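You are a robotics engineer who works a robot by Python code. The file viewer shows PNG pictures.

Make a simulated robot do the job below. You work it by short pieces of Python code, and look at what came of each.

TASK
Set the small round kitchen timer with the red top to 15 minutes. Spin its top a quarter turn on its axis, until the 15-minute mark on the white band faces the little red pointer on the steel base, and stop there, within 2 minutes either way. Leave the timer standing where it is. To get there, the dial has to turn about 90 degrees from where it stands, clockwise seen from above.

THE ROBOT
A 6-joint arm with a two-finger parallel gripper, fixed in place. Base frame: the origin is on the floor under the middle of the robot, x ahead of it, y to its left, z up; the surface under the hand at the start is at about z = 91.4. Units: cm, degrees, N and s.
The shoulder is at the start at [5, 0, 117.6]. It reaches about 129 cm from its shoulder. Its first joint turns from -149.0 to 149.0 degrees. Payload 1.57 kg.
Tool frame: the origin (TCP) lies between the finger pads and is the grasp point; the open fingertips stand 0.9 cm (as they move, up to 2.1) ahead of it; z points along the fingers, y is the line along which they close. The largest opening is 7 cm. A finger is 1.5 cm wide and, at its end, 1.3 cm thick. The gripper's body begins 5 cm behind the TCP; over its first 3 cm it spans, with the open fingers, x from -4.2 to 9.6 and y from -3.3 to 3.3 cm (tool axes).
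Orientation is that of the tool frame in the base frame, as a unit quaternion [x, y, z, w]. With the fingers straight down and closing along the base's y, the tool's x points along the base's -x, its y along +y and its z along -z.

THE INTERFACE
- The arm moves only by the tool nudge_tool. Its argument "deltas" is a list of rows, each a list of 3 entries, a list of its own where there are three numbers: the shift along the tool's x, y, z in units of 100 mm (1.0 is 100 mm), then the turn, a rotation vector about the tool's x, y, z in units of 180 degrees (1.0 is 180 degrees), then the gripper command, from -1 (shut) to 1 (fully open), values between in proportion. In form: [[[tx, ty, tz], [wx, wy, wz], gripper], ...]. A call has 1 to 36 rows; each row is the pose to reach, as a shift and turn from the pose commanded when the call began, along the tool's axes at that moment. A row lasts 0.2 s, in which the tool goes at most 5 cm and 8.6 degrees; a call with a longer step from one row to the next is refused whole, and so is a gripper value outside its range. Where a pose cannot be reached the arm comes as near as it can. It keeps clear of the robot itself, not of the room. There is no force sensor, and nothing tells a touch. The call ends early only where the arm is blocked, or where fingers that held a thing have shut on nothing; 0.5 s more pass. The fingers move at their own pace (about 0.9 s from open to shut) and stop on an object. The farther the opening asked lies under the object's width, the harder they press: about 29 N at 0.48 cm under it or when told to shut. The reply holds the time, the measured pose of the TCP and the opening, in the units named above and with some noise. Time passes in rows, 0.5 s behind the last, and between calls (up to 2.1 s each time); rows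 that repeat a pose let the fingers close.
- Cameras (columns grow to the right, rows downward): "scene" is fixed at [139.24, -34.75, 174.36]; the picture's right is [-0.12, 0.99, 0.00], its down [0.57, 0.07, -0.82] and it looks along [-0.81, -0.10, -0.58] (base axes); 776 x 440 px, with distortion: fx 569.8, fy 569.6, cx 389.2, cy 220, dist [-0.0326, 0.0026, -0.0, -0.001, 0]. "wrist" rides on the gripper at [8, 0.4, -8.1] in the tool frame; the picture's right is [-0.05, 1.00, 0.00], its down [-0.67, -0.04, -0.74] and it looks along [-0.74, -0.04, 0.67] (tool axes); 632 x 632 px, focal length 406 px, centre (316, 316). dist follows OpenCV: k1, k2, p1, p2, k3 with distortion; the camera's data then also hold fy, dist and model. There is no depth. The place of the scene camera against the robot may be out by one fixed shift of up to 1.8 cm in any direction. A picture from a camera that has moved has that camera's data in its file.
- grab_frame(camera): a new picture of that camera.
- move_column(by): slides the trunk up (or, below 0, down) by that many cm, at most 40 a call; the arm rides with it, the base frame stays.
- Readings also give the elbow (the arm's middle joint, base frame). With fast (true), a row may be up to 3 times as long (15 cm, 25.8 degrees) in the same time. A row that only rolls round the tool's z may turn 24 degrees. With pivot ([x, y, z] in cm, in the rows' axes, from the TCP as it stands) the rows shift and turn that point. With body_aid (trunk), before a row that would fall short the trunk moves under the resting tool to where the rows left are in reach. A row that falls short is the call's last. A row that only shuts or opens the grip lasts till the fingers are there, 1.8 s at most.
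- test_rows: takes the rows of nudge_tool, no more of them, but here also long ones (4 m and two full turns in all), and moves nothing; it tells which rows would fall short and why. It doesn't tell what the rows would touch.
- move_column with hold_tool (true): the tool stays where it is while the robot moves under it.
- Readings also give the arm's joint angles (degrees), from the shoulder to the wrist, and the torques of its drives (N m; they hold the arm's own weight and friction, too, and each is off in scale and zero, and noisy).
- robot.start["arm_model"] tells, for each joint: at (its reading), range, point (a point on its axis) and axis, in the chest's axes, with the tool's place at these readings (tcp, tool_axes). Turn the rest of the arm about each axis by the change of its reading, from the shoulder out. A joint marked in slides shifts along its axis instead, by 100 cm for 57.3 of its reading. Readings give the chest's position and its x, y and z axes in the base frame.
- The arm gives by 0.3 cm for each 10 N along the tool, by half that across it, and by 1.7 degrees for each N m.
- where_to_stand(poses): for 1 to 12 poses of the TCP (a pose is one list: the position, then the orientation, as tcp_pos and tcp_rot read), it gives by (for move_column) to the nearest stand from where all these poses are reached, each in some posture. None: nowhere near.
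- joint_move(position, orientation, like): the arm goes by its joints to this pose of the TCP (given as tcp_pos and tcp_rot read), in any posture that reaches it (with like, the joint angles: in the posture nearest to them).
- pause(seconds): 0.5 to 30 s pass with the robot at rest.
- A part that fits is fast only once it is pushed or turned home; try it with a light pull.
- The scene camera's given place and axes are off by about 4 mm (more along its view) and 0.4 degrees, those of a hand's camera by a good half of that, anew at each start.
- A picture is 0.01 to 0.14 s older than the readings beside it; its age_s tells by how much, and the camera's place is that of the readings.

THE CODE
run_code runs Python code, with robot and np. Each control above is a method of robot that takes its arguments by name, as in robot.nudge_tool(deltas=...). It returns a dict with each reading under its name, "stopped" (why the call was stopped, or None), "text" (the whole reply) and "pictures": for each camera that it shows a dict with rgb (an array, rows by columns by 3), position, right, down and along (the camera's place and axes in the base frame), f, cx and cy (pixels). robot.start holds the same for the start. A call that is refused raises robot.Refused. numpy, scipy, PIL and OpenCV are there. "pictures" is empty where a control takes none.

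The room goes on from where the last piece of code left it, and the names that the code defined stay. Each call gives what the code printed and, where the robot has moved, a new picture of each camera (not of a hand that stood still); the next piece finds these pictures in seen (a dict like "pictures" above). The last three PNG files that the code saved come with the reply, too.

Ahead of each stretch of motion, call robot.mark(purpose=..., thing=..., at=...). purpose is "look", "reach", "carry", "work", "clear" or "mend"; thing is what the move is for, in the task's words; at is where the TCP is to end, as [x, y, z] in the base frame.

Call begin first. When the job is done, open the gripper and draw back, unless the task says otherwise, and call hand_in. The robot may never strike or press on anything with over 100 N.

Request:
begin()

```text
The code runs in /workdir/runs/start0.
time: 0.0
tcp_pos: [78.3, -49.16, 99.05]
tcp_rot: [0.0, 1.0, 0.0, 0.0]
width: 6.92
joint angles: [34.0, 0.0, 10.7, 12.4, 0.0, -90.0, -33.9]
joint torques: [0.2, -0.06, -0.09, -0.16, -0.01, -0.03, 0.03]
elbow: [70.04, -43.87, 117.69]
trunk travel left (down, up): [-67.1, 29.9]
chest position: [-0.01, 0.02, 117.57]
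chest axes: [[1.0, 0.0001, -0.0001], [-0.0001, 1.0, 0.0], [0.0001, 0.0, 1.0]]
at 0 s; pictures: scene, wrist
```

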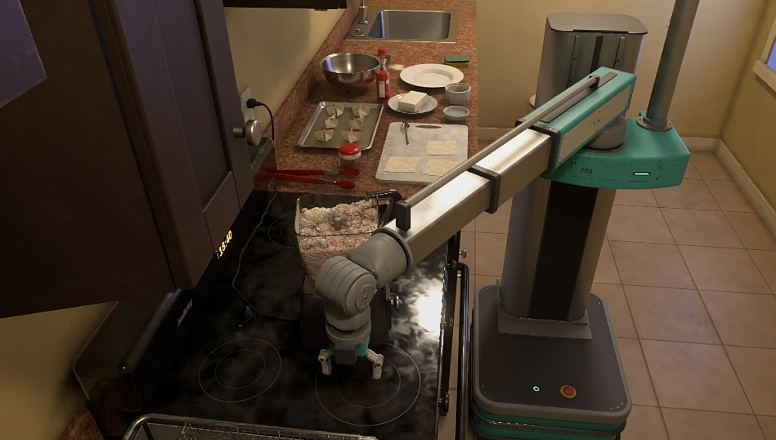

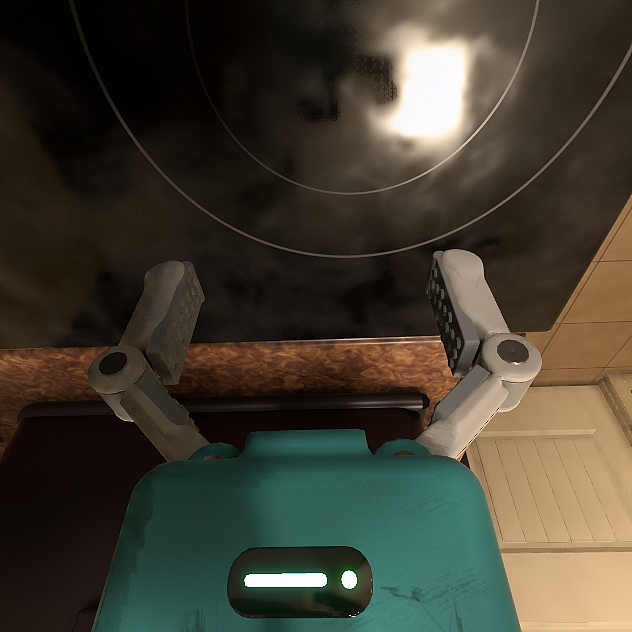

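```python
from PIL import Image
import cv2, json
s=robot.start
print({k:v for k,v in s.items() if k not in('pictures',)})
for c,p in s['pictures'].items():
    print(c,{k:v for k,v in p.items() if k!='rgb'})
im=s['pictures']['scene']['rgb']
Image.fromarray(im[110:220,290:430]).resize((1120,880),Image.BICUBIC).save('a.png')
Image.fromarray(im).resize((1552,880),Image.BICUBIC).save('b.png')
```

```text
{'stopped': None, 'text': 'time: 0.0\ntcp_pos: [78.3, -49.16, 99.05]\ntcp_rot: [0.0, 1.0, 0.0, 0.0]\nwidth: 6.92\njoint angles: [34.0, 0.0, 10.7, 12.4, 0.0, -90.0, -33.9]\njoint torques: [0.2, -0.06, -0.09, -0.16, -0.01, -0.03, 0.03]\nelbow: [70.04, -43.87, 117.69]\ntrunk travel left (down, up): [-67.1, 29.9]\nchest position: [-0.01, 0.02, 117.57]\nchest axes: [[1.0, 0.0001, -0.0001], [-0.0001, 1.0, 0.0], [0.0001, 0.0, 1.0]]', 'time': 0.0, 'tcp_pos': [78.3, -49.16, 99.05], 'tcp_rot': [0.0, 1.0, 0.0, 0.0], 'width': 6.92, 'joint angles': [34.0, 0.0, 10.7, 12.4, 0.0, -90.0, -33.9], 'joint torques': [0.2, -0.06, -0.09, -0.16, -0.01, -0.03, 0.03], 'elbow': [70.04, -43.87, 117.69], 'trunk travel left (down, up)': [-67.1, 29.9], 'chest position': [-0.01, 0.02, 117.57], 'chest axes': [[1.0, 0.0001, -0.0001], [-0.0001, 1.0, 0.0], [0.0001, 0.0, 1.0]], 'arm_model': {'at': [33.95, 0.0, 10.67, 12.4, 0.0, -90.0, -33.95], 'range': [[-147.0, 147.0], [0.0, 0.0], [0.0, 18.0], [0.0, 18.0], [-164.0, 164.0], [-115.0, 115.0], [-172.0, 172.0]], 'point': [[4.99, 0.0, -10.98], [4.99, 0.0, 0.02], [50.29, -30.5, 0.02], [69.9, -43.71, 0.03], [69.9, -43.71, 0.03], [78.2, -49.29, 0.03], [78.2, -49.29, -6.47]], 'axis': [[0.0001, 0.0, -1.0], [0.0, 0.0, 0.0], [0.8295, -0.5585, 0.0001], [0.8295, -0.5585, 0.0001], [0.8295, -0.5585, 0.0001], [-0.5585, -0.8295, 0.0], [0.0001, -0.0001, -1.0]], 'slides': [False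, False, True, True, False, False, False], 'tcp': [78.2, -49.29, -18.58], 'tool_axes': [[-1.0, 0.0001, -0.0001], [0.0001, 1.0, -0.0001], [0.0001, -0.0001, -1.0]]}}
scene {'position': array([139.24, -34.75, 174.36]), 'right': array([-0.1197,  0.9928,  0.    ]), 'down': array([ 0.5747,  0.0693, -0.8154]), 'along': array([-0.8095, -0.0976, -0.5789]), 'f': 569.8, 'cx': 389.2, 'cy': 220.0, 'fy': 569.6, 'dist': array([-0.0326,  0.0026, -0.    , -0.001 ,  0.    ]), 'model': 'radial', 'age_s': 0.045}
wrist {'position': array([ 70.26, -48.75, 106.96]), 'right': array([0.0539, 0.9986, 0.0013]), 'down': array([ 0.6656, -0.0369,  0.7453]), 'along': array([ 0.7442, -0.0394, -0.6667]), 'f': 405.5, 'cx': 316.0, 'cy': 316.0, 'age_s': 0.019}
at 0 s; pictures: a.png, b.png
```

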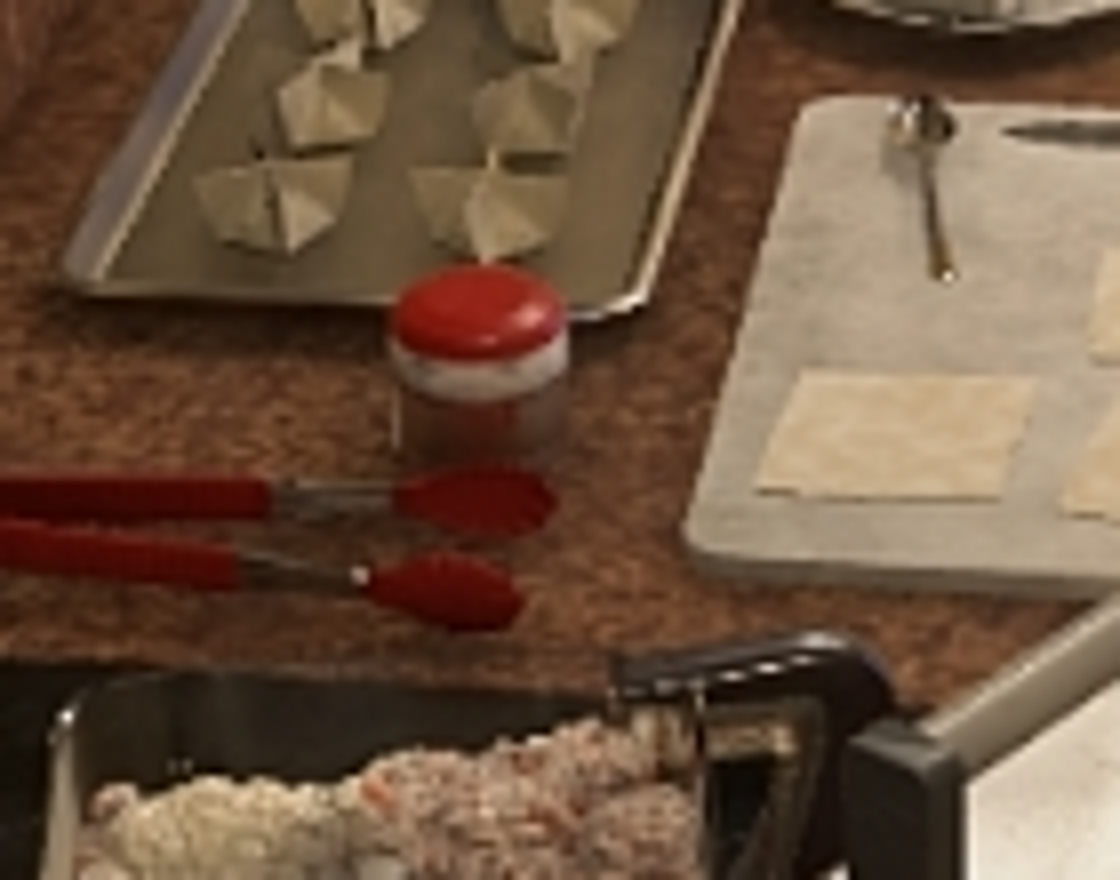

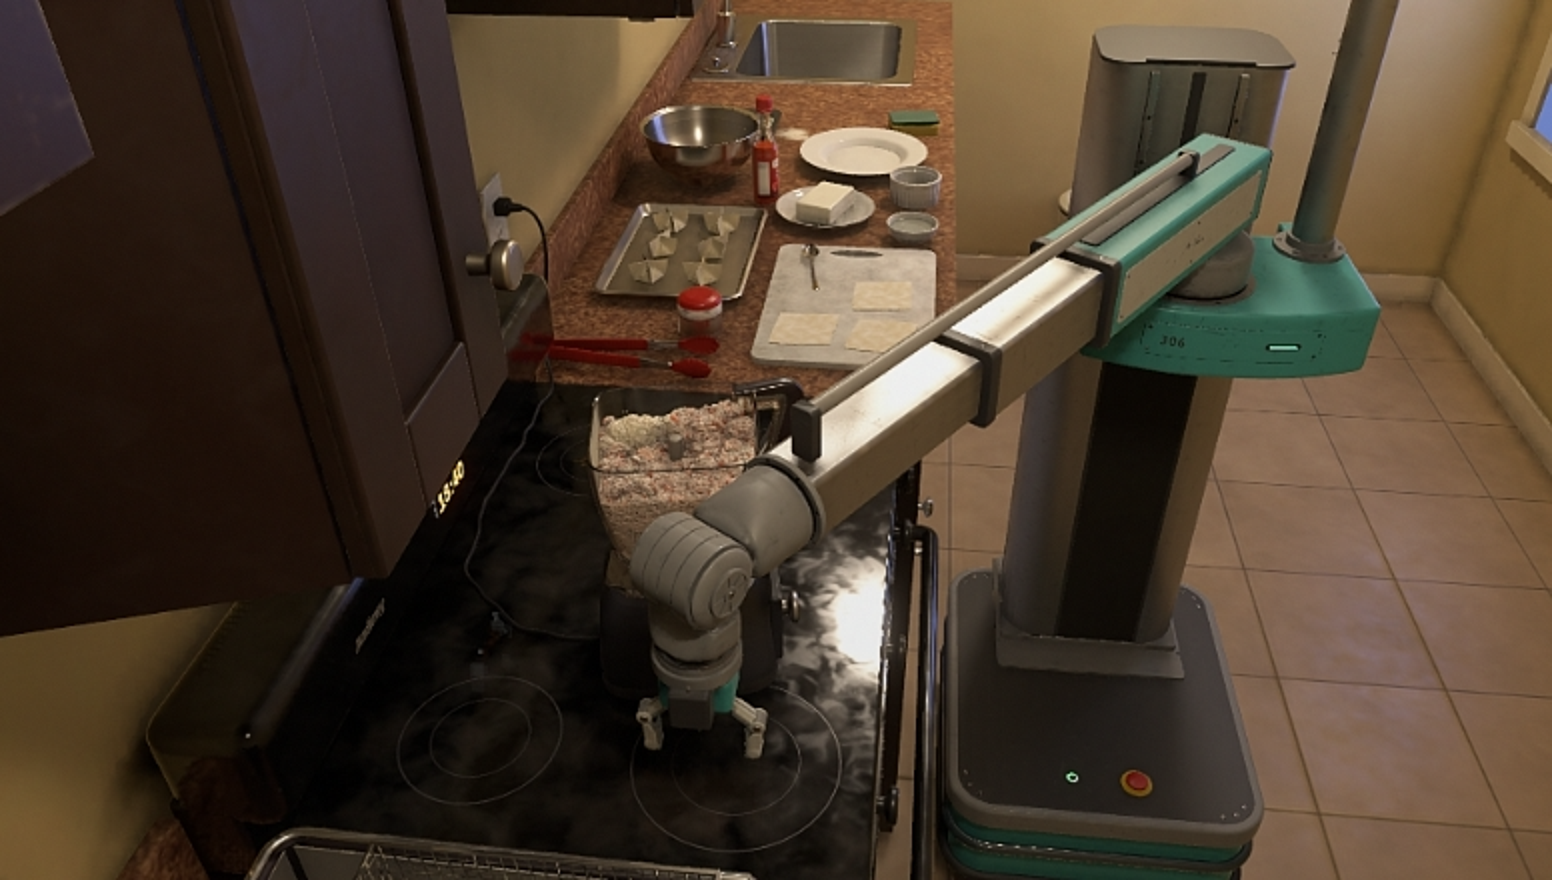

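```python
from scipy.spatial.transform import Rotation as R
def ray(p,u,v):
    if 'dist' in p:
        K=np.array([[p['f'],0,p['cx']],[0,p.get('fy',p['f']),p['cy']],[0,0,1.]])
        x,y=cv2.undistortPoints(np.array([[[u,v]]],float),K,np.array(p['dist'],float))[0,0]
    else:
        x,y=(u-p['cx'])/p['f'],(v-p['cy'])/p['f']
    d=np.array(p['along'])+x*np.array(p['right'])+y*np.array(p['down'])
    return d/np.linalg.norm(d)
def hit(p,u,v,z):
    d=ray(p,u,v);o=np.array(p['position']);return o+d*(z-o[2])/d[2]
def proj(p,P):
    P=np.atleast_2d(np.array(P,float))-np.array(p['position'])
    z=P@np.array(p['along']);x=P@np.array(p['right'])/z;y=P@np.array(p['down'])/z
    if 'dist' in p:
        k1,k2,p1,p2,k3=p['dist'];r2=x*x+y*y;k=1+k1*r2+k2*r2*r2+k3*r2**3
        x,y=x*k+2*p1*x*y+p2*(r2+2*x*x),y*k+p1*(r2+2*y*y)+2*p2*x*y
    return np.stack([p['cx']+p['f']*x,p['cy']+p.get('fy',p['f'])*y],1)
sc=s['pictures']['scene']
for z in(95,96,97,98):
    print(z,hit(sc,349.5,150,z),hit(sc,338.5,151,z),hit(sc,360.7,151,z))
print('base near edge',hit(sc,350,169,91.4))
print('tongs',hit(sc,350,172,92.5),hit(sc,345,184,92.5))
print('board',hit(sc,376,178,92.5),hit(sc,390,122,92.5),hit(sc,467,125,92.5))
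print('tray',hit(sc,370,148,93),hit(sc,298,146,93),hit(sc,383,104,93))
print('bottle',hit(sc,383,101,91.4))
print('fp base',hit(sc,302,345,91.4),hit(sc,388,340,91.4))
for z in (110,115,120,125):
    print(z,[hit(sc,u,v,z).round(1) for u,v in[(297,196),(375,195),(296,235),(378,235),(400,192)]])
print(proj(sc,[s['tcp_pos'],s['elbow']]))
Image.fromarray(im[170:400,270:450]).resize((900,1150),Image.BICUBIC).save('a.png')
```

```text
95 [ -5.31014873 -63.81655928  95.        ] [ -4.33173469 -66.88026469  95.        ] [ -5.09904562 -60.48186508  95.        ]
96 [ -3.48870028 -63.45029719  96.        ] [ -2.52261505 -66.47539745  96.        ] [ -3.28025724 -60.15762282  96.        ]
97 [ -1.66725184 -63.0840351   97.        ] [ -0.71349541 -66.0705302   97.        ] [ -1.46146887 -59.83338057  97.        ]
98 [  0.15419661 -62.71777301  98.        ] [  1.09562423 -65.66566295  98.        ] [  0.35731951 -59.50913832  98.        ]
base near edge [ -0.60361612 -62.97563594  91.4       ]
tongs [  2.89911906 -62.3079611   92.5       ] [  9.38579854 -62.53511738  92.5       ]
board [  5.25278178 -54.58628387  92.5       ] [-30.39756359 -54.93335624  92.5       ] [-31.24447054 -29.81864313  92.5       ]
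tray [-10.92636525 -58.65921288  93.        ] [ -9.60495291 -80.45699212  93.        ] [-43.22827878 -58.90587156  93.        ]
bottle [-49.39929108 -59.71523708  91.4       ]
fp base [ 66.50230596 -60.41164503  91.4       ] [ 63.2320563  -44.14364842  91.4       ]
110 [array([ 43. , -65.6, 110. ]), array([ 40.7, -49.6, 110. ]), array([ 56.2, -62.4, 110. ]), array([ 54.3, -47.1, 110. ]), array([ 38.9, -44.6, 110. ])]
115 [array([ 50.5, -63.2, 115. ]), array([ 48.3, -48.5, 115. ]), array([ 62.6, -60.3, 115. ]), array([ 60.9, -46.1, 115. ]), array([ 46.7, -43.8, 115. ])]
120 [array([ 57.9, -60.8, 120. ]), array([ 56. , -47.3, 120. ]), array([ 69.1, -58.1, 120. ]), array([ 67.5, -45.2, 120. ]), array([ 54.5, -43. , 120. ])]
125 [array([ 65.4, -58.4, 125. ]), array([ 63.6, -46.1, 125. ]), array([ 75.5, -56. , 125. ]), array([ 74.1, -44.2, 125. ]), array([ 62.3, -42.3, 125. ])]
[[346.90384744 372.92459247]
 [384.30069686 256.86755488]]
at 0 s; pictures: a.png
```

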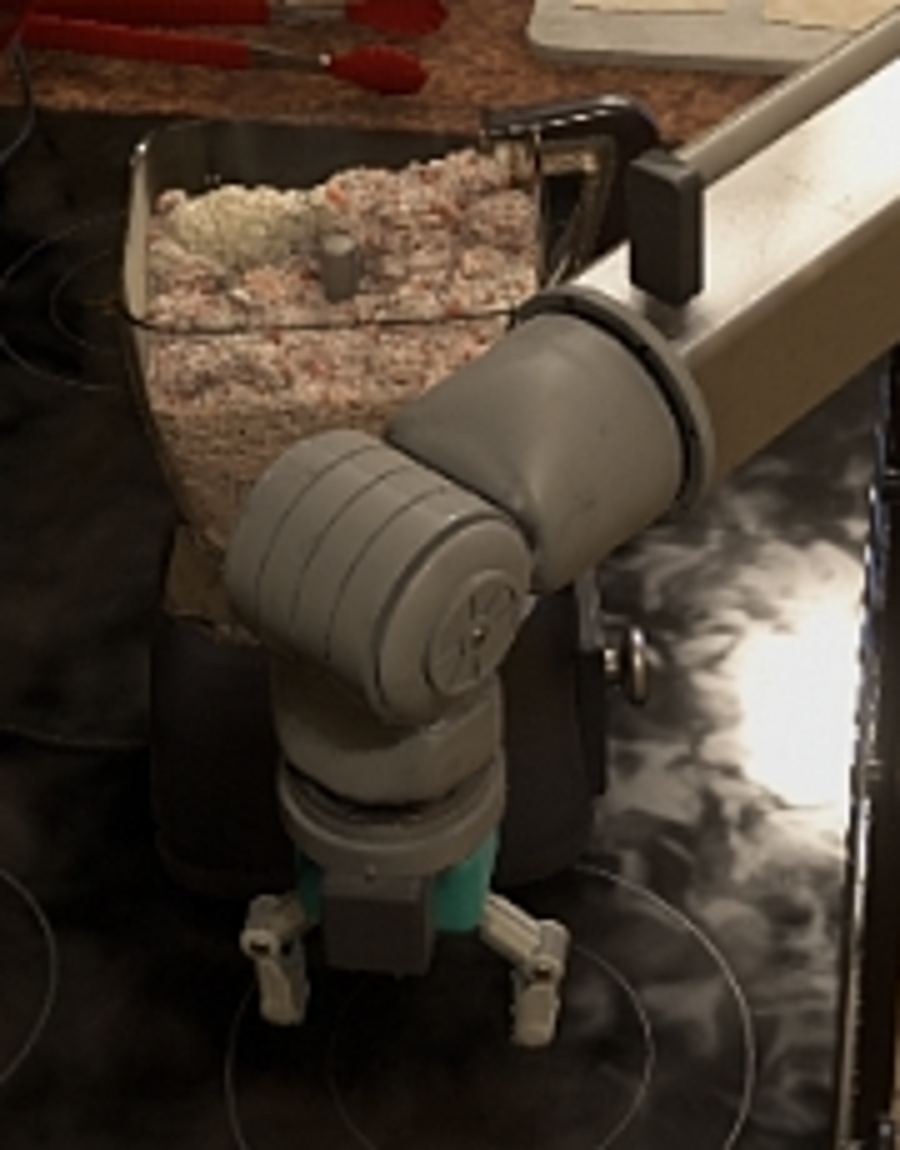

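```python
def hitx(p,u,v,val,ax):
    d=ray(p,u,v);o=np.array(p['position']);return o+d*(val-o[ax])/d[ax]
for x in(25,20,10,0,-10): print('far cab',hitx(sc,346,9,x,0).round(1))
print('range far edge',hit(sc,280,192,91.4),hit(sc,360,196,91.4))
print('counter front',hit(sc,477,100,91.4),hit(sc,477,20,91.4),'back',hit(sc,277,148,91.4),hit(sc,330,65,91.4))
for z in (96,98,100,102): print('knob',hit(sc,400,303,z).round(1))
for z in (135,140,145): print('near cab',hit(sc,193,288,z).round(1),hit(sc,254,186,z).round(1))
print(proj(sc,[[78.2,-49.29-4.1,98.2],[78.2,-49.29+4.1,98.2]]))
def Rdown(phi):
    a=np.radians(phi);x=np.array([np.cos(a),np.sin(a),0]);z=np.array([0,0,-1.]);return R.from_matrix(np.stack([x,np.cross(z,x),z],1))
cmd={'p':np.array([78.25,-49.22,99.02]),'R':Rdown(180)}
def rows_for(poses):
    out=[]
    for p,Rr,g in poses:
        t=cmd['R'].inv().apply(np.array(p)-cmd['p'])/10
        w=(cmd['R'].inv()*Rr).as_rotvec()/np.pi
        out.append([t.tolist(),w.tolist(),float(g)])
    return out
from scipy.interpolate import CubicSpline, PchipInterpolator
def smooth_path(W,n,ramp=0.2):
    W=np.array(W,float);d=np.r_[0,np.cumsum(np.linalg.norm(np.diff(W[:,:3],axis=0),axis=1))]
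    cs=PchipInterpolator(d,W);u=np.linspace(0,d[-1],1000);Q=cs(u)
    L=np.r_[0,np.cumsum(np.linalg.norm(np.diff(Q[:,:3],axis=0),axis=1))]
    t=(np.arange(n)+.5)/n;v=np.minimum(1,np.minimum(t,1-t)/ramp);v=np.maximum(v,0.15);f=np.cumsum(v)/v.sum()
    return cs(np.interp(f*L[-1],L,u)),L[-1]
W=[[78.25,-49.22,99.02,180],[77,-38,104,176],[66,-29,110,166],[48,-29,114,150],[36,-39,114,136],[18,-48.5,111,117],[-2.5,-55,106,98]]
Q,L=smooth_path(W,34)
print(L,np.linalg.norm(np.diff(Q[:,:3],axis=0),axis=1).max(),np.hypot(Q[:,0]-5,Q[:,1]).min())
rows=rows_for([(q[:3],Rdown(q[3]),1) for q in Q])
print(robot.test_rows(deltas=rows)['text'])
print(robot.where_to_stand(poses=[[-4,-64,96]+Rdown(135).as_quat().tolist(),[-4,-64,106]+Rdown(135).as_quat().tolist()])['text'])
```

```text
far cab [ 25.  -57.1 143.3]
far cab [ 20.  -58.1 142. ]
far cab [ 10.  -60.1 139.3]
far cab [  0.  -62.  136.5]
far cab [-10.  -64.  133.8]
range far edge [ 13.77636651 -79.61994003  91.4       ] [ 13.15932734 -57.81474198  91.4       ]
counter front [-54.42708038 -26.34566559  91.4       ] [-154.52136965  -25.672799     91.4       ] back [-10.50887011 -87.43333519  91.4       ] [-82.75711823 -85.91464362  91.4       ]
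knob [ 57.5 -42.5  96. ]
knob [ 59.6 -42.3  98. ]
knob [ 61.7 -42.1 100. ]
knob [ 63.8 -41.9 102. ]
near cab [ 98.6 -59.9 135. ] [ 78.7 -59.8 135. ]
near cab [103.7 -56.7 140. ] [ 86.4 -56.6 140. ]
near cab [108.9 -53.5 145. ] [ 94.1 -53.4 145. ]
[[322.37609797 373.35478975]
 [370.7641535  378.08381784]]
105.69293853323498 3.8630872098066886 49.4655019225574
would fall short: row 2, 3, 4, 5, 6, 7, 8, 9, 10, 11, 12, 13, 14, 15, 16, 17, 18, 19, 20, 21, 22, 23, 24, 25, 26, 27, 28, 29, 30, 31, 32, 33, 34 (row 2: the arm can't take that pose from this posture; short by 1.0 cm and 0.0 degrees; no clear posture reaches the last pose from here; with body_aid the robot looks for a place from which the rows are in reach)
by: None
at 0 s; pictures: scene, wrist
```

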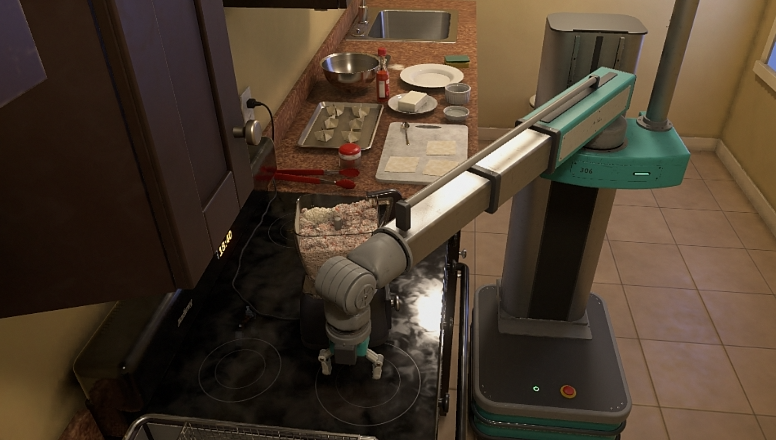

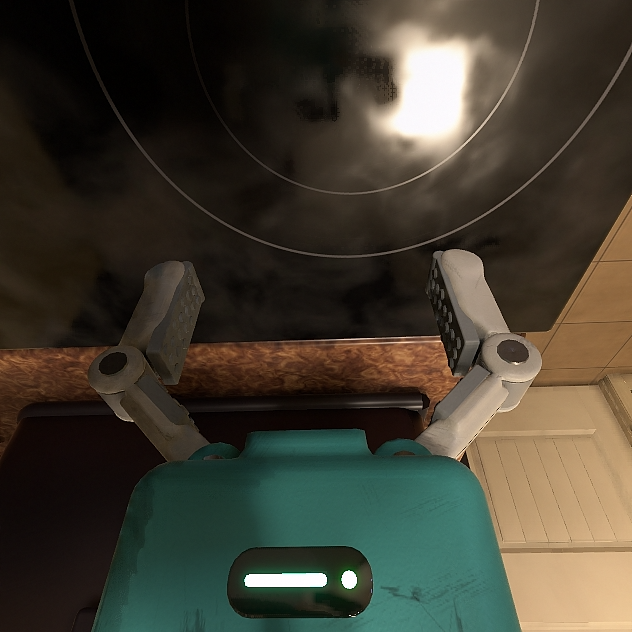

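```python
W=[[78.25,-49.22,99.02,180],[76.5,-38,99.02,174],[66,-29,99.02,163],[48,-28,99.02,148],[36,-38.5,99.02,135],[18,-49,99.02,117],[-2.8,-57,99.02,98]]
Q,L=smooth_path(W,32)
poly=np.array([[47,-64],[45,-43],[64,-41],[67.5,-61]],np.float32)
cl=[]
for q in Q:
    Rr=Rdown(q[3]);pts=[q[:3]+Rr.apply(v) for v in([9.6,3.3,0],[9.6,-3.3,0],[-4.2,3.3,0],[-4.2,-3.3,0],[0,6,0],[0,-6,0],[-6,0,0])]
    cl.append(min(-cv2.pointPolygonTest(poly,(float(p[0]),float(p[1])),True) for p in pts))
print(np.round(cl,1))
print(L,np.linalg.norm(np.diff(Q[:,:3],axis=0),axis=1).max(),np.hypot(Q[:,0]-5,Q[:,1]).min())
rows=rows_for([(q[:3],Rdown(q[3]),1) for q in Q])
print(robot.test_rows(deltas=rows)['text'])
```

```text
[ 2.7  2.8  3.   3.1  3.   2.7  4.8  7.2  6.2  6.7  7.6  8.4  9.   9.4
  8.3  5.9  3.9  4.4  6.8 10.1 13.9 17.2 20.7 24.4 28.1 31.8 35.1 37.8
 39.9 41.4 42.3 42.9]
103.28027382338205 4.007916971266925 48.911007894435926
would fall short: row 16, 25, 26 (row 16: joint 2, 3 at its end (1 is at the shoulder); short by 1.0 cm and 1.0 degrees; another posture of the arm reaches the last pose; with body_aid the robot looks for a place from which the rows are in reach)
at 0 s; pictures: scene, wrist
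```

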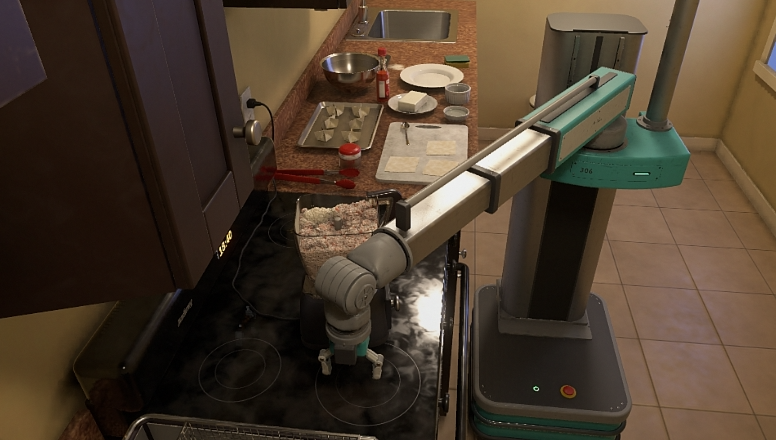

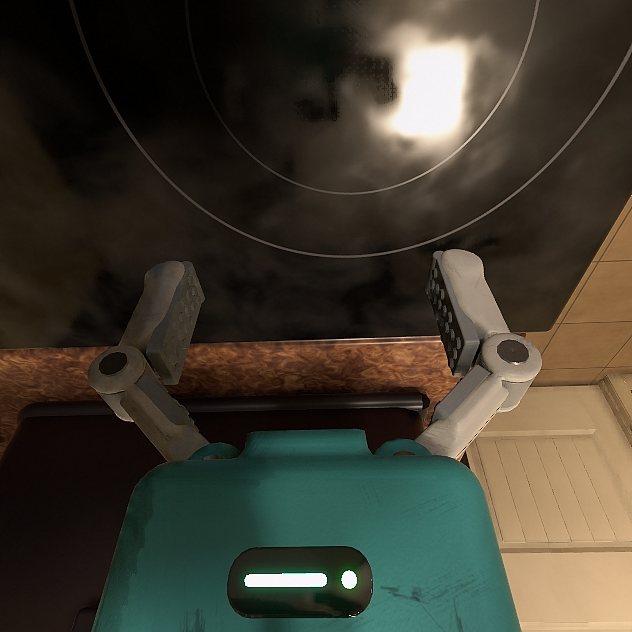

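```python
def pol(r,a): return [5+r*np.cos(np.radians(a)),-r*np.sin(np.radians(a))]
def mk(z):
    W=[[78.25,-49.22,z,180],[77.3,-38,z,174],[67,-28.5,z,163],pol(53.5,29)+[z,150],pol(51.8,40)+[z,140],pol(51.8,50)+[z,131],pol(52,62)+[z,121],pol(53.5,78)+[z,109],[-2.8,-57.5,z,98]]
    return smooth_path(W,34)
Q,L=mk(99.02)
cl=[]
for q in Q:
    Rr=Rdown(q[3]);pts=[q[:3]+Rr.apply(v) for v in([9.6,3.3,0],[9.6,-3.3,0],[-4.2,3.3,0],[-4.2,-3.3,0],[0,6,0],[0,-6,0],[-4.5,0,0])]
    cl.append(min(-cv2.pointPolygonTest(poly,(float(p[0]),float(p[1])),True) for p in pts))
print(np.round(cl,1))
print(L,np.linalg.norm(np.diff(Q[:,:3],axis=0),axis=1).max(),np.hypot(Q[:,0]-5,Q[:,1]).round(1))
rows=rows_for([(q[:3],Rdown(q[3]),1) for q in Q])
print(robot.test_rows(deltas=rows)['text'])
```

```text
[ 2.7  2.8  3.   3.2  3.4  3.5  4.4  7.2  7.1  6.9  8.2  9.5 10.6 11.1
  9.2  6.2  3.5  2.9  2.7  4.6  8.1 11.1 14.5 18.  21.6 25.2 29.  32.6
 35.6 38.1 40.1 41.5 42.4 43. ]
106.07754139387585 3.877234625143221 [87.9 87.4 86.6 85.5 84.  82.1 79.4 75.8 72.  68.1 64.3 60.5 56.9 53.4
 51.8 51.8 51.7 51.7 51.8 51.8 51.9 52.  52.3 52.7 53.2 53.7 54.4 55.2
 56.  56.6 57.2 57.6 57.9 58. ]
every row is in reach
at 0 s; pictures: scene, wrist
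```

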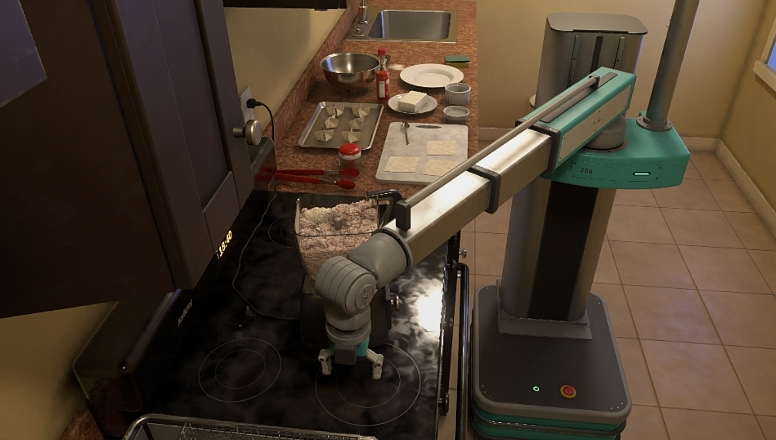

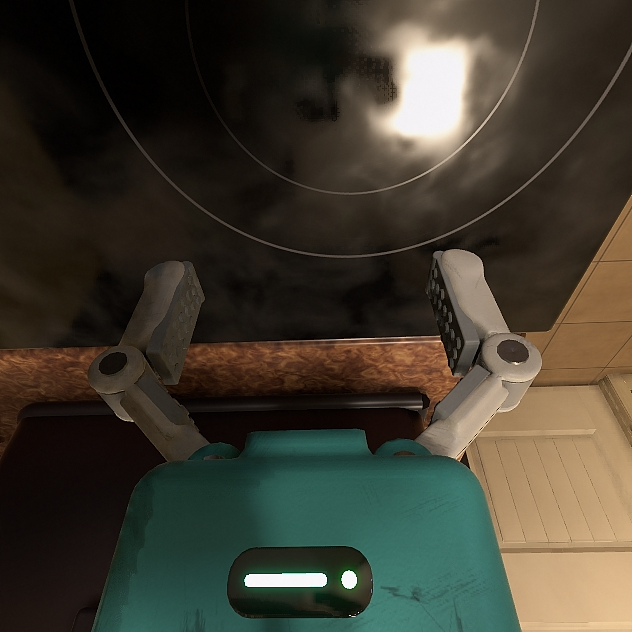

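```python
def avg(cam,n=6):
    ps=[robot.grab_frame(camera=cam)['pictures'][cam] for _ in range(n)]
    p=dict(ps[0]);p['rgb']=np.mean([q['rgb'] for q in ps],0).round().astype(np.uint8)
    for k in('position','right','down','along'): p[k]=np.mean([q[k] for q in ps],0)
    return p
sc0=avg('scene')
robot.mark(purpose='reach',thing='kitchen timer',at=[-2.8,-57.5,106])
r=robot.move_column(by=7);print(r['text'])
cmd['p'][2]+=7
Q,L=mk(cmd['p'][2])
def go(poses,**k):
    r=robot.nudge_tool(deltas=rows_for(poses),**k)
    cmd['p']=np.array(poses[-1][0],float);cmd['R']=poses[-1][1]
    print(r['stopped'],r['text']);return r
if r['stopped'] is None:
    r=go([(q[:3],Rdown(q[3]),1) for q in Q])
```

```text
time: 1.4
tcp_pos: [78.18, -49.33, 105.99]
tcp_rot: [0.0, 1.0, 0.0, 0.0]
width: 6.92
joint angles: [33.9, 0.0, 10.7, 12.4, 0.0, -90.0, -33.9]
joint torques: [0.05, -0.07, -0.17, -0.06, -0.02, -0.03, 0.04]
elbow: [69.95, -43.75, 124.61]
trunk travel left (down, up): [-74.1, 22.9]
chest position: [-0.02, -0.1, 124.59]
chest axes: [[1.0, 0.0001, -0.0002], [-0.0001, 1.0, 0.0], [0.0002, 0.0, 1.0]]
None time: 8.4
tcp_pos: [-2.9, -57.6, 106.03]
tcp_rot: [0.655, 0.756, 0.001, 0.001]
width: 6.92
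joint angles: [97.9, 0.0, 2.3, 3.6, 0.2, -90.0, -16.1]
joint torques: [-0.59, -0.05, -0.34, -0.3, -0.1, -0.02, 0.02]
elbow: [-1.31, -47.49, 124.64]
joints allow a turn about the tool's z of: [180.0, -150.0]
trunk travel left (down, up): [-74.1, 22.9]
chest position: [-0.06, -0.09, 124.6]
chest axes: [[1.0, 0.0, 0.0001], [0.0, 1.0, 0.0], [-0.0001, 0.0, 1.0]]
at 8 s; pictures: scene, wrist
```

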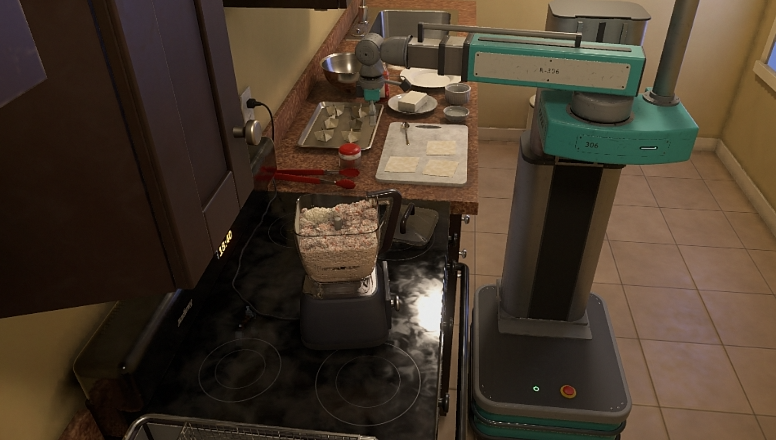

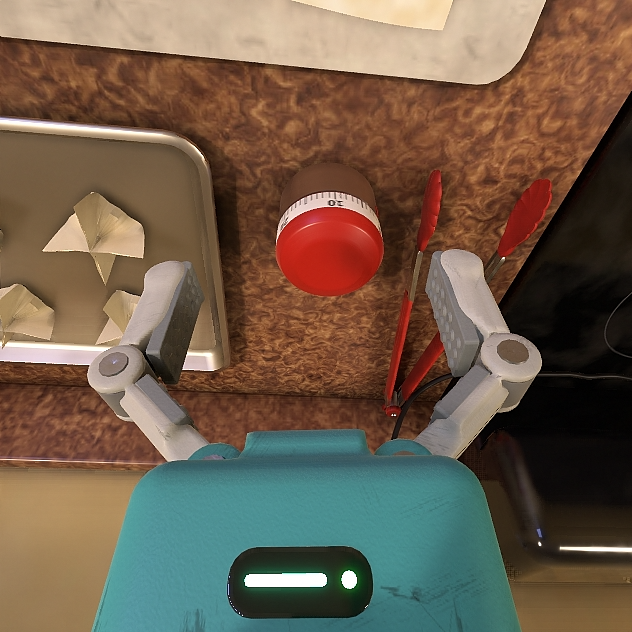

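```python
w1=avg('wrist');sc1=avg('scene')
print({k:v for k,v in w1.items() if k!='rgb'})
def crop(p,x0,y0,x1,y1,k,name,rot=False,gam=1):
    a=p['rgb'][y0:y1,x0:x1]
    a=(255*(a/255.)**gam).astype(np.uint8)
    I=Image.fromarray(a).resize(((x1-x0)*k,(y1-y0)*k),Image.BICUBIC)
    if rot:I=I.rotate(180)
    I.save(name)
crop(w1,260,150,400,305,7,'a.png',gam=.8)
crop(sc1,330,135,370,180,22,'b.png',gam=.7)
```

```text
{'position': array([ -3.68, -49.61, 113.91]), 'right': array([0.9959, 0.0895, 0.0033]), 'down': array([ 0.0573, -0.6647,  0.7449]), 'along': array([ 0.0688, -0.7417, -0.6672]), 'f': 405.5, 'cx': 316.0, 'cy': 316.0, 'age_s': 0.032}
at 8 s; pictures: a.png, b.png
```

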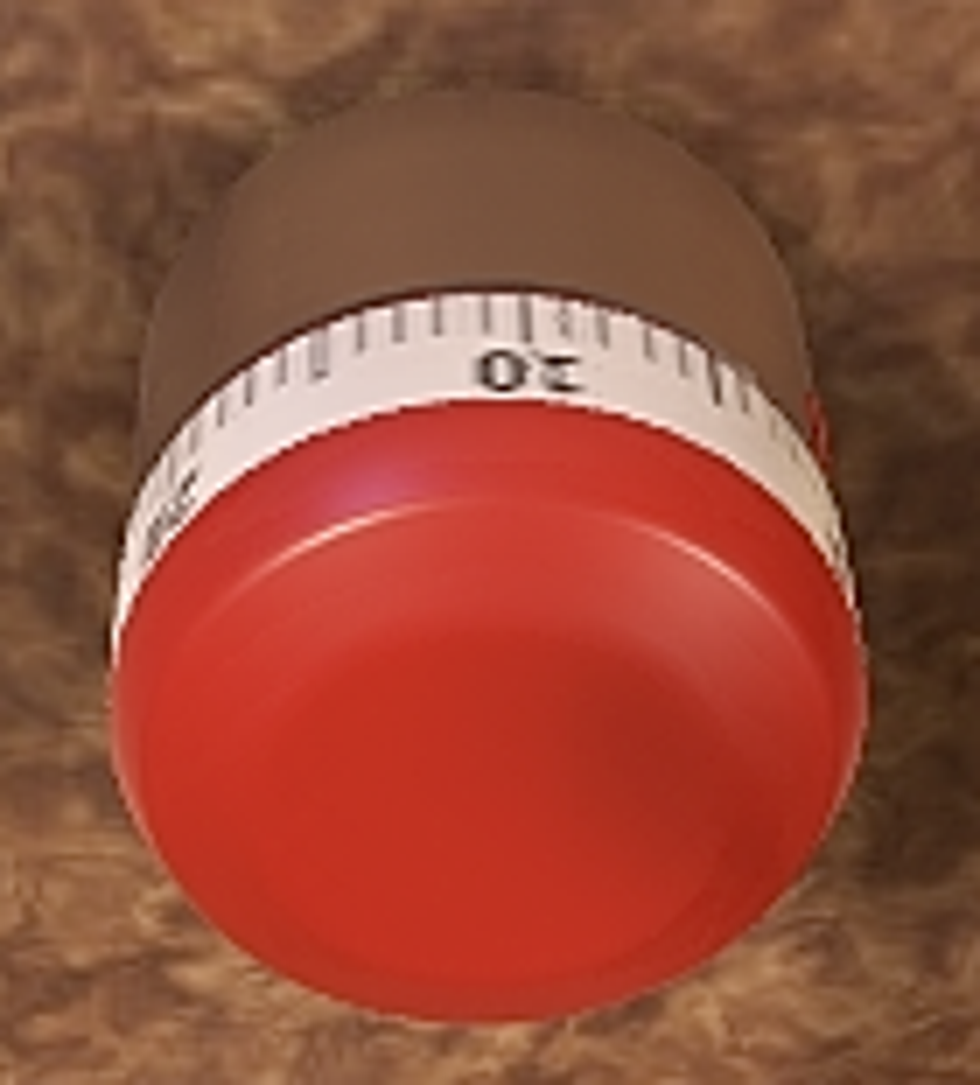

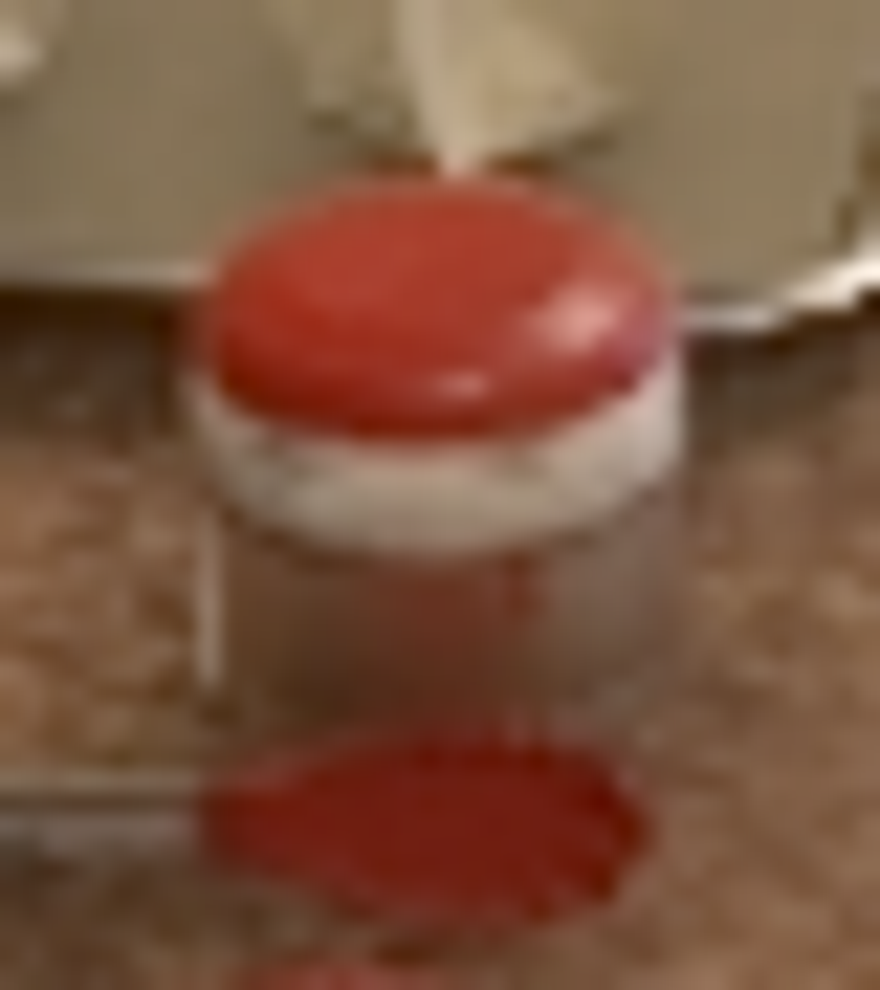

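```python
from scipy.optimize import least_squares
from scipy.ndimage import map_coordinates
def fromcrop(pts,x0,y0,k): return np.array(pts,float)/k+[x0-.5,y0-.5]
bt=fromcrop([(120,640),(165,555),(250,475),(350,422),(480,399),(600,412),(700,455),(790,530),(850,620)],260,150,7)
bb=fromcrop([(135,530),(180,435),(260,360),(360,312),(480,293),(600,305),(700,352),(780,425),(835,515)],260,150,7)
base=fromcrop([(160,320),(230,205),(330,122),(480,87),(620,120),(720,195),(790,305)],260,150,7)
def circfit(p,px,z):
    P=np.array([hit(p,u,v,z)[:2] for u,v in px])
    f=least_squares(lambda a:np.linalg.norm(P-a[:2],axis=1)-a[2],[-3,-64,3]);return f.x.round(2),np.abs(f.fun).max().round(3)
print('base',circfit(w1,base,91.4))
for z in(94,94.5,95,95.5):print('bb',z,circfit(w1,bb,z))
for z in(95.5,96,96.5,97):print('bt',z,circfit(w1,bt,z))
print(proj(sc1,[[-2.9,-57.6,106],[-2.9,-57.6,124.6]]))
for nm,(a,b) in dict(bandtop=(432,443),bandbot=(436,552),pointer=(520,590),L=(186,380),R=(683,400)).items():
    u,v=fromcrop([(a,b)],330,135,22)[0];print(nm,hitx(sc1,u,v,1.2 if nm not in 'LR' else -2,0).round(2))
```

```text
base (array([ -1.59, -64.06,   2.9 ]), np.float64(0.052))
bb 94 (array([ -1.53, -64.54,   3.07]), np.float64(0.037))
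bb 94.5 (array([ -1.58, -64.16,   2.99]), np.float64(0.036))
bb 95 (array([ -1.64, -63.79,   2.91]), np.float64(0.035))
bb 95.5 (array([ -1.69, -63.41,   2.83]), np.float64(0.034))
bt 95.5 (array([ -1.55, -64.53,   3.06]), np.float64(0.042))
bt 96 (array([ -1.61, -64.13,   2.97]), np.float64(0.04))
bt 96.5 (array([ -1.66, -63.72,   2.89]), np.float64(0.039))
bt 97 (array([ -1.72, -63.32,   2.81]), np.float64(0.038))
[[368.60122753 120.13009415]
 [367.09223335  53.99082657]]
bandtop [  1.2  -62.67  97.1 ]
bandbot [  1.2  -62.68  95.52]
pointer [  1.2  -61.61  95.03]
L [ -2.   -66.53  96.03]
R [ -2.   -59.99  96.16]
at 8 s; pictures: none, as the robot has not moved
```

```python
def cyl(p,u,v,c,rad):
    d=ray(p,u,v);o=np.array(p['position']);oc=o[:2]-c
    a=d[:2]@d[:2];b=2*oc@d[:2];cc=oc@oc-rad**2;D=max(b*b-4*a*cc,0)
    P=o+d*(-b-np.sqrt(D))/(2*a);return round(np.degrees(np.arctan2(P[1]-c[1],P[0]-c[0])),1),round(P[2],2)
c=np.array([-1.6,-64.1])
for nm,q in dict(ptr=(817,420),ten=(526,320),five=(716,385),fifteen=(318,360)).items():
    print(nm,cyl(w1,*fromcrop([q],260,150,7)[0],c,2.98))
def line(p1,phi0,phi1,n,g):
    p0=cmd['p'].copy();out=[]
    for i in range(1,n+1):
        t=i/n;t=t*t*(3-2*t);out.append((p0+(np.array(p1)-p0)*t,Rdown(phi0+(phi1-phi0)*t),g))
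    return out
robot.mark(purpose='reach',thing='kitchen timer',at=[-1.6,-64.1,106])
cmd['p']=np.array([-2.87,-57.58,106.02])
r=go(line([-1.6,-64.1,106.02],98,120,6,1))
w2=avg('wrist');print({k:v for k,v in w2.items() if k!='rgb'})
```

```text
ptr (np.float64(20.0), np.float64(92.95))
ten (np.float64(90.0), np.float64(94.95))
five (np.float64(59.4), np.float64(94.97))
fifteen (np.float64(121.0), np.float64(95.03))
None time: 10.1
tcp_pos: [-1.57, -64.04, 106.01]
tcp_rot: [0.501, 0.866, -0.001, 0.002]
width: 6.92
joint angles: [95.8, 0.0, 4.0, 5.3, 0.1, -89.8, -35.8]
joint torques: [0.56, -0.05, -0.02, -0.18, 0.03, 0.1, 0.06]
elbow: [-0.77, -54.12, 124.58]
joints allow a turn about the tool's z of: [200.0, -130.0]
trunk travel left (down, up): [-74.1, 22.9]
chest position: [0.08, -0.02, 124.51]
chest axes: [[1.0, 0.0, 0.0001], [0.0, 1.0, -0.0001], [-0.0001, 0.0001, 1.0]]
{'position': array([ -5.05, -56.7 , 114.02]), 'right': array([0.8918, 0.4525, 0.    ]), 'down': array([ 0.3008, -0.5927,  0.7472]), 'along': array([ 0.3381, -0.6663, -0.6647]), 'f': 405.5, 'cx': 316.0, 'cy': 316.0, 'age_s': 0.017}
at 10 s; pictures: scene, wrist
```

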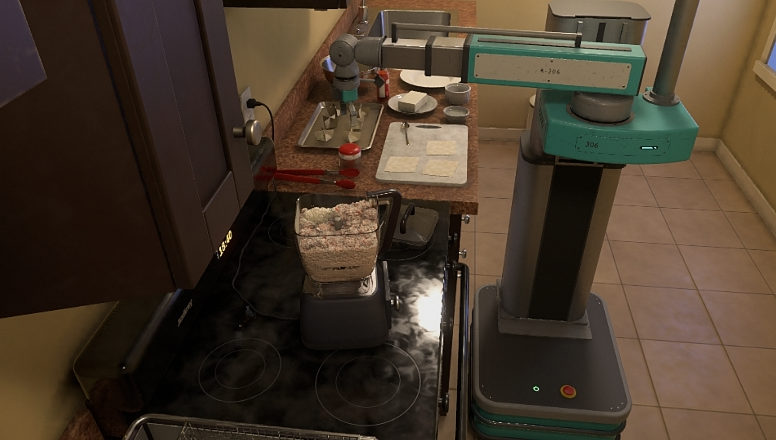

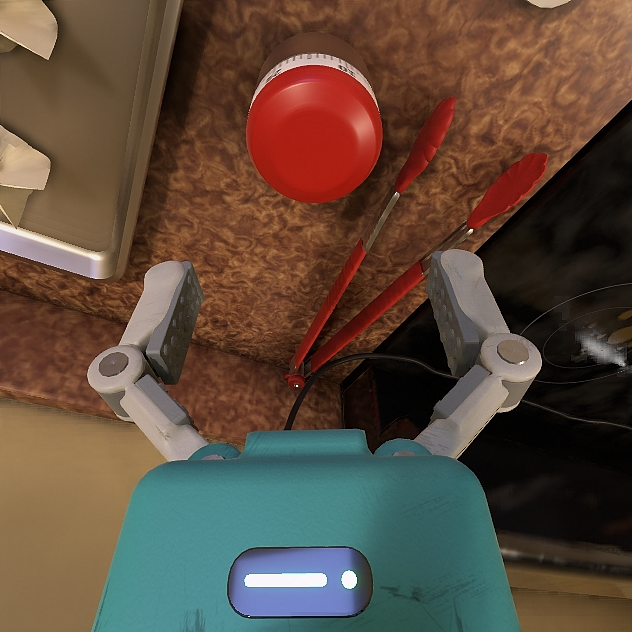

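```python
def edge_pts(p,c,rad,z,az,fun,span=6,sign=1):
    a=p['rgb'].astype(float);F=fun(a);out=[]
    for t in np.radians(az):
        P=np.array([c[0]+rad*np.cos(t),c[1]+rad*np.sin(t),z]);P2=P+[.1*np.cos(t),.1*np.sin(t),0]
        u,u2=proj(p,[P,P2]);n=(u2-u)/np.linalg.norm(u2-u);ss=np.arange(-span,span,.1)
        v=map_coordinates(F,[u[1]+ss*n[1],u[0]+ss*n[0]],order=3);g=sign*np.gradient(v);out.append(u+ss[np.argmax(g)]*n)
    return np.array(out)
G=lambda a:a[...,1]
crop(w2,235,20,395,215,6,'a.png',gam=.8)
E={}
for nm,p,a0 in(('w1',w1,98),('w2',w2,115)):
    az=np.arange(a0-45,a0+46,3)
    E[nm]=edge_pts(p,c,2.97,96.05,az,G,5,1)
    for z in(95.5,96,96.5,97):print(nm,z,circfit(p,E[nm],z))
# red outline
def red_outline(p,seed):
    a=p['rgb'].astype(float);m=((a[...,0]>2.9*a[...,1])&(a[...,0]>110)).astype(np.uint8)
    m=cv2.morphologyEx(m,cv2.MORPH_OPEN,np.ones((3,3)))
    n,l=cv2.connectedComponents(m);m=(l==l[seed[1],seed[0]]).astype(np.uint8)
    return cv2.convexHull(max(cv2.findContours(m,cv2.RETR_EXTERNAL,cv2.CHAIN_APPROX_NONE)[0],key=len))[:,0].astype(float)
for nm,p,sd in(('w1',w1,(330,270)),('w2',w2,(315,150))):
    o=red_outline(p,sd)
    for z in(96,96.5,97,97.5):print('outline',nm,z,circfit(p,o,z))
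# counter height through texture matches
sift=cv2.SIFT_create(contrastThreshold=.01);g1,g2=[cv2.cvtColor(p['rgb'],cv2.COLOR_RGB2GRAY) for p in(w1,w2)]
k1,d1=sift.detectAndCompute(g1,None);k2,d2=sift.detectAndCompute(g2,None)
def tri(obs):
    A=np.zeros((3,3));b=np.zeros(3)
    for p,(u,v) in obs:
        d=ray(p,u,v);M=np.eye(3)-np.outer(d,d);A+=M;b+=M@p['position']
    P=np.linalg.solve(A,b);return P,max(np.linalg.norm(np.cross(P-p['position'],ray(p,*q))) for p,q in obs)
Z=[]
for m,n in cv2.BFMatcher().knnMatch(d1,d2,k=2):
    if m.distance<.75*n.distance and k2[m.trainIdx].pt[1]<245:
        P,e=tri([(w1,k1[m.queryIdx].pt),(w2,k2[m.trainIdx].pt)])
        if e<.2 and np.linalg.norm(P[:2]-c)<9:Z.append(P[2])
print(len(Z),np.percentile(Z,[10,25,50,75,90]))
```

```text
w1 95.5 (array([ -1.51, -64.51,   3.08]), np.float64(0.15))
w1 96 (array([ -1.57, -64.11,   3.  ]), np.float64(0.146))
w1 96.5 (array([ -1.63, -63.7 ,   2.91]), np.float64(0.142))
w1 97 (array([ -1.69, -63.3 ,   2.83]), np.float64(0.138))
w2 95.5 (array([ -1.12, -64.94,   3.63]), np.float64(0.072))
w2 96 (array([ -1.22, -64.72,   3.53]), np.float64(0.07))
w2 96.5 (array([ -1.33, -64.5 ,   3.43]), np.float64(0.068))
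w2 97 (array([ -1.44, -64.28,   3.33]), np.float64(0.066))
outline w1 96 (array([ -1.56, -64.31,   3.11]), np.float64(0.167))
outline w1 96.5 (array([ -1.62, -63.9 ,   3.02]), np.float64(0.162))
outline w1 97 (array([ -1.68, -63.49,   2.93]), np.float64(0.158))
outline w1 97.5 (array([ -1.74, -63.08,   2.85]), np.float64(0.153))
outline w2 96 (array([ -1.31, -64.27,   3.06]), np.float64(0.082))
outline w2 96.5 (array([ -1.42, -64.06,   2.97]), np.float64(0.08))
outline w2 97 (array([ -1.52, -63.85,   2.89]), np.float64(0.078))
outline w2 97.5 (array([ -1.62, -63.64,   2.8 ]), np.float64(0.075))
158 [90.96698018 91.04759159 91.13627427 91.19081059 91.23109191]
at 10 s; pictures: a.png
```

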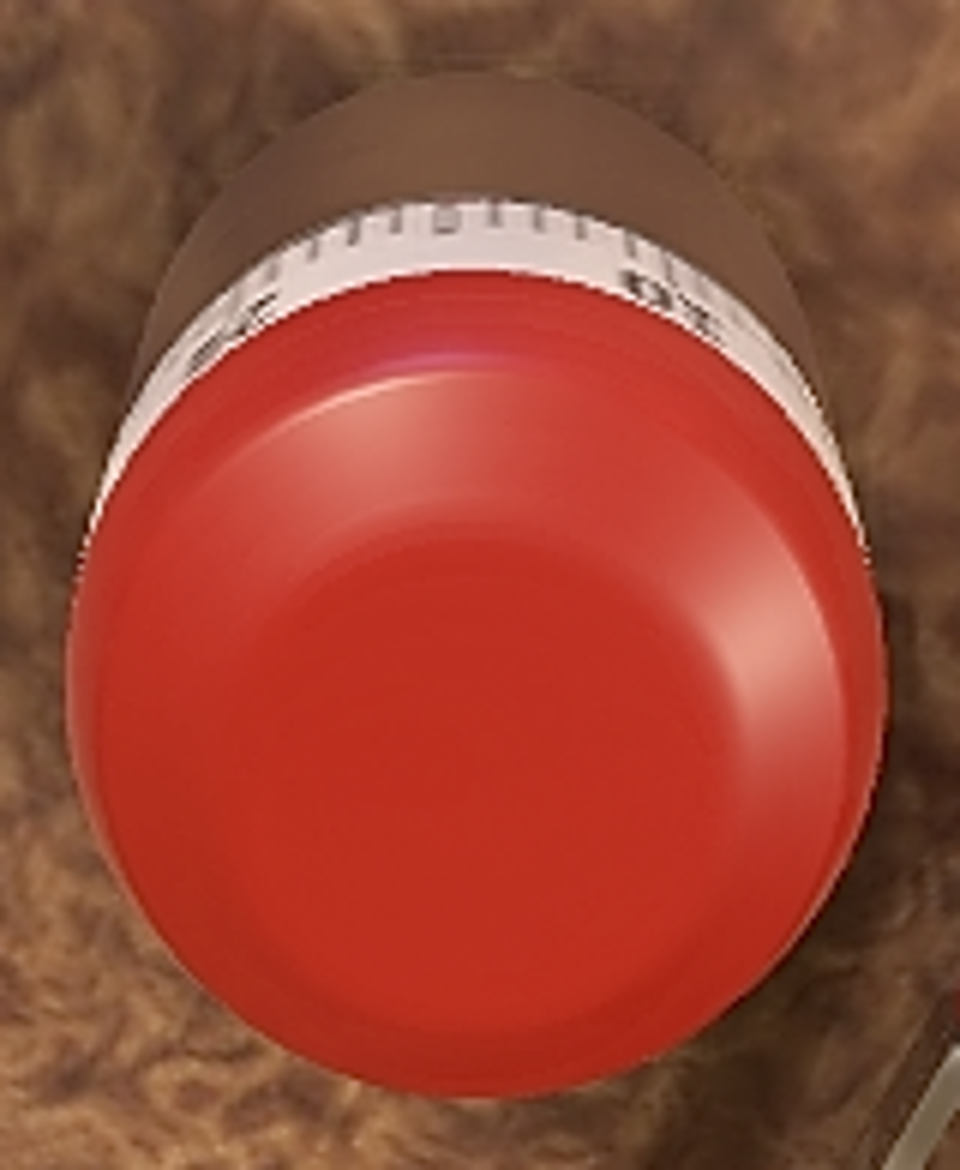

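```python
bt2=fromcrop([(95,525),(150,425),(240,338),(350,287),(470,269),(590,283),(700,335),(790,415),(855,520)],235,20,6)
bb2=fromcrop([(120,430),(180,330),(270,250),(370,208),(470,197),(580,212),(680,260),(760,330),(825,425)],235,20,6)
base2=fromcrop([(150,315),(220,195),(330,105),(470,72),(610,100),(720,175),(795,285)],235,20,6)
def joint(sets):
    def f(a): return np.concatenate([np.linalg.norm(np.array([hit(p,u,v,a[2])[:2] for u,v in px])-a[:2],axis=1)-a[3] for p,px in sets])
    o=least_squares(f,[-1.6,-64.1,95,3]);return o.x.round(2),np.abs(o.fun).max().round(3)
print('bt',joint([(w1,bt),(w2,bt2)]));print('bb',joint([(w1,bb),(w2,bb2)]));print('base',joint([(w1,base),(w2,base2)]))
for z in(95.5,95.8,96):print(z,circfit(w1,bt,z),circfit(w2,bt2,z))
print(circfit(w1,base,91.15),circfit(w2,base2,91.15))
top1=fromcrop([(500,625),(740,800),(500,990),(235,830)],260,150,7);top2=fromcrop([(480,535),(735,770),(480,1030),(222,780)],235,20,6)
print('top',joint([(w1,top1),(w2,top2)]))
crop(w2,120,235,520,405,3,'a.png')
T=np.array(r['tcp_pos']);RT=R.from_quat(r['tcp_rot'])
print(RT.inv().apply(w2['position']-T))
im=cv2.resize(w2['rgb'][235:405,120:520],None,fx=4,fy=4,interpolation=cv2.INTER_CUBIC)
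for sy in(-1,1):
    pts=proj(w2,[T+RT.apply([x,sy*3.46,z]) for x,z in[(.75,.9),(-.75,.9),(-.75,-1.5),(.75,-1.5)]])
    cv2.polylines(im,[((pts-[120-.5,235-.5])*4).astype(np.int32)],True,(0,255,0),1)
Image.fromarray(im).save('a.png')
```

```text
bt (array([ -1.52, -64.09,  95.99,   2.93]), np.float64(0.14))
bb (array([ -1.51, -64.14,  94.47,   2.94]), np.float64(0.107))
base (array([ -1.52, -64.02,  91.46,   2.88]), np.float64(0.116))
95.5 (array([ -1.55, -64.53,   3.06]), np.float64(0.042)) (array([ -1.24, -64.43,   3.14]), np.float64(0.013))
95.8 (array([ -1.58, -64.29,   3.01]), np.float64(0.041)) (array([ -1.3 , -64.31,   3.09]), np.float64(0.012))
96 (array([ -1.61, -64.13,   2.97]), np.float64(0.04)) (array([ -1.34, -64.22,   3.05]), np.float64(0.012))
(array([ -1.56, -64.22,   2.93]), np.float64(0.053)) (array([ -1.29, -64.31,   3.08]), np.float64(0.011))
top (array([ -1.46, -64.19,  97.15,   1.88]), np.float64(0.229))
[ 8.06194823  0.64418945 -8.04587539]
at 10 s; pictures: a.png
```

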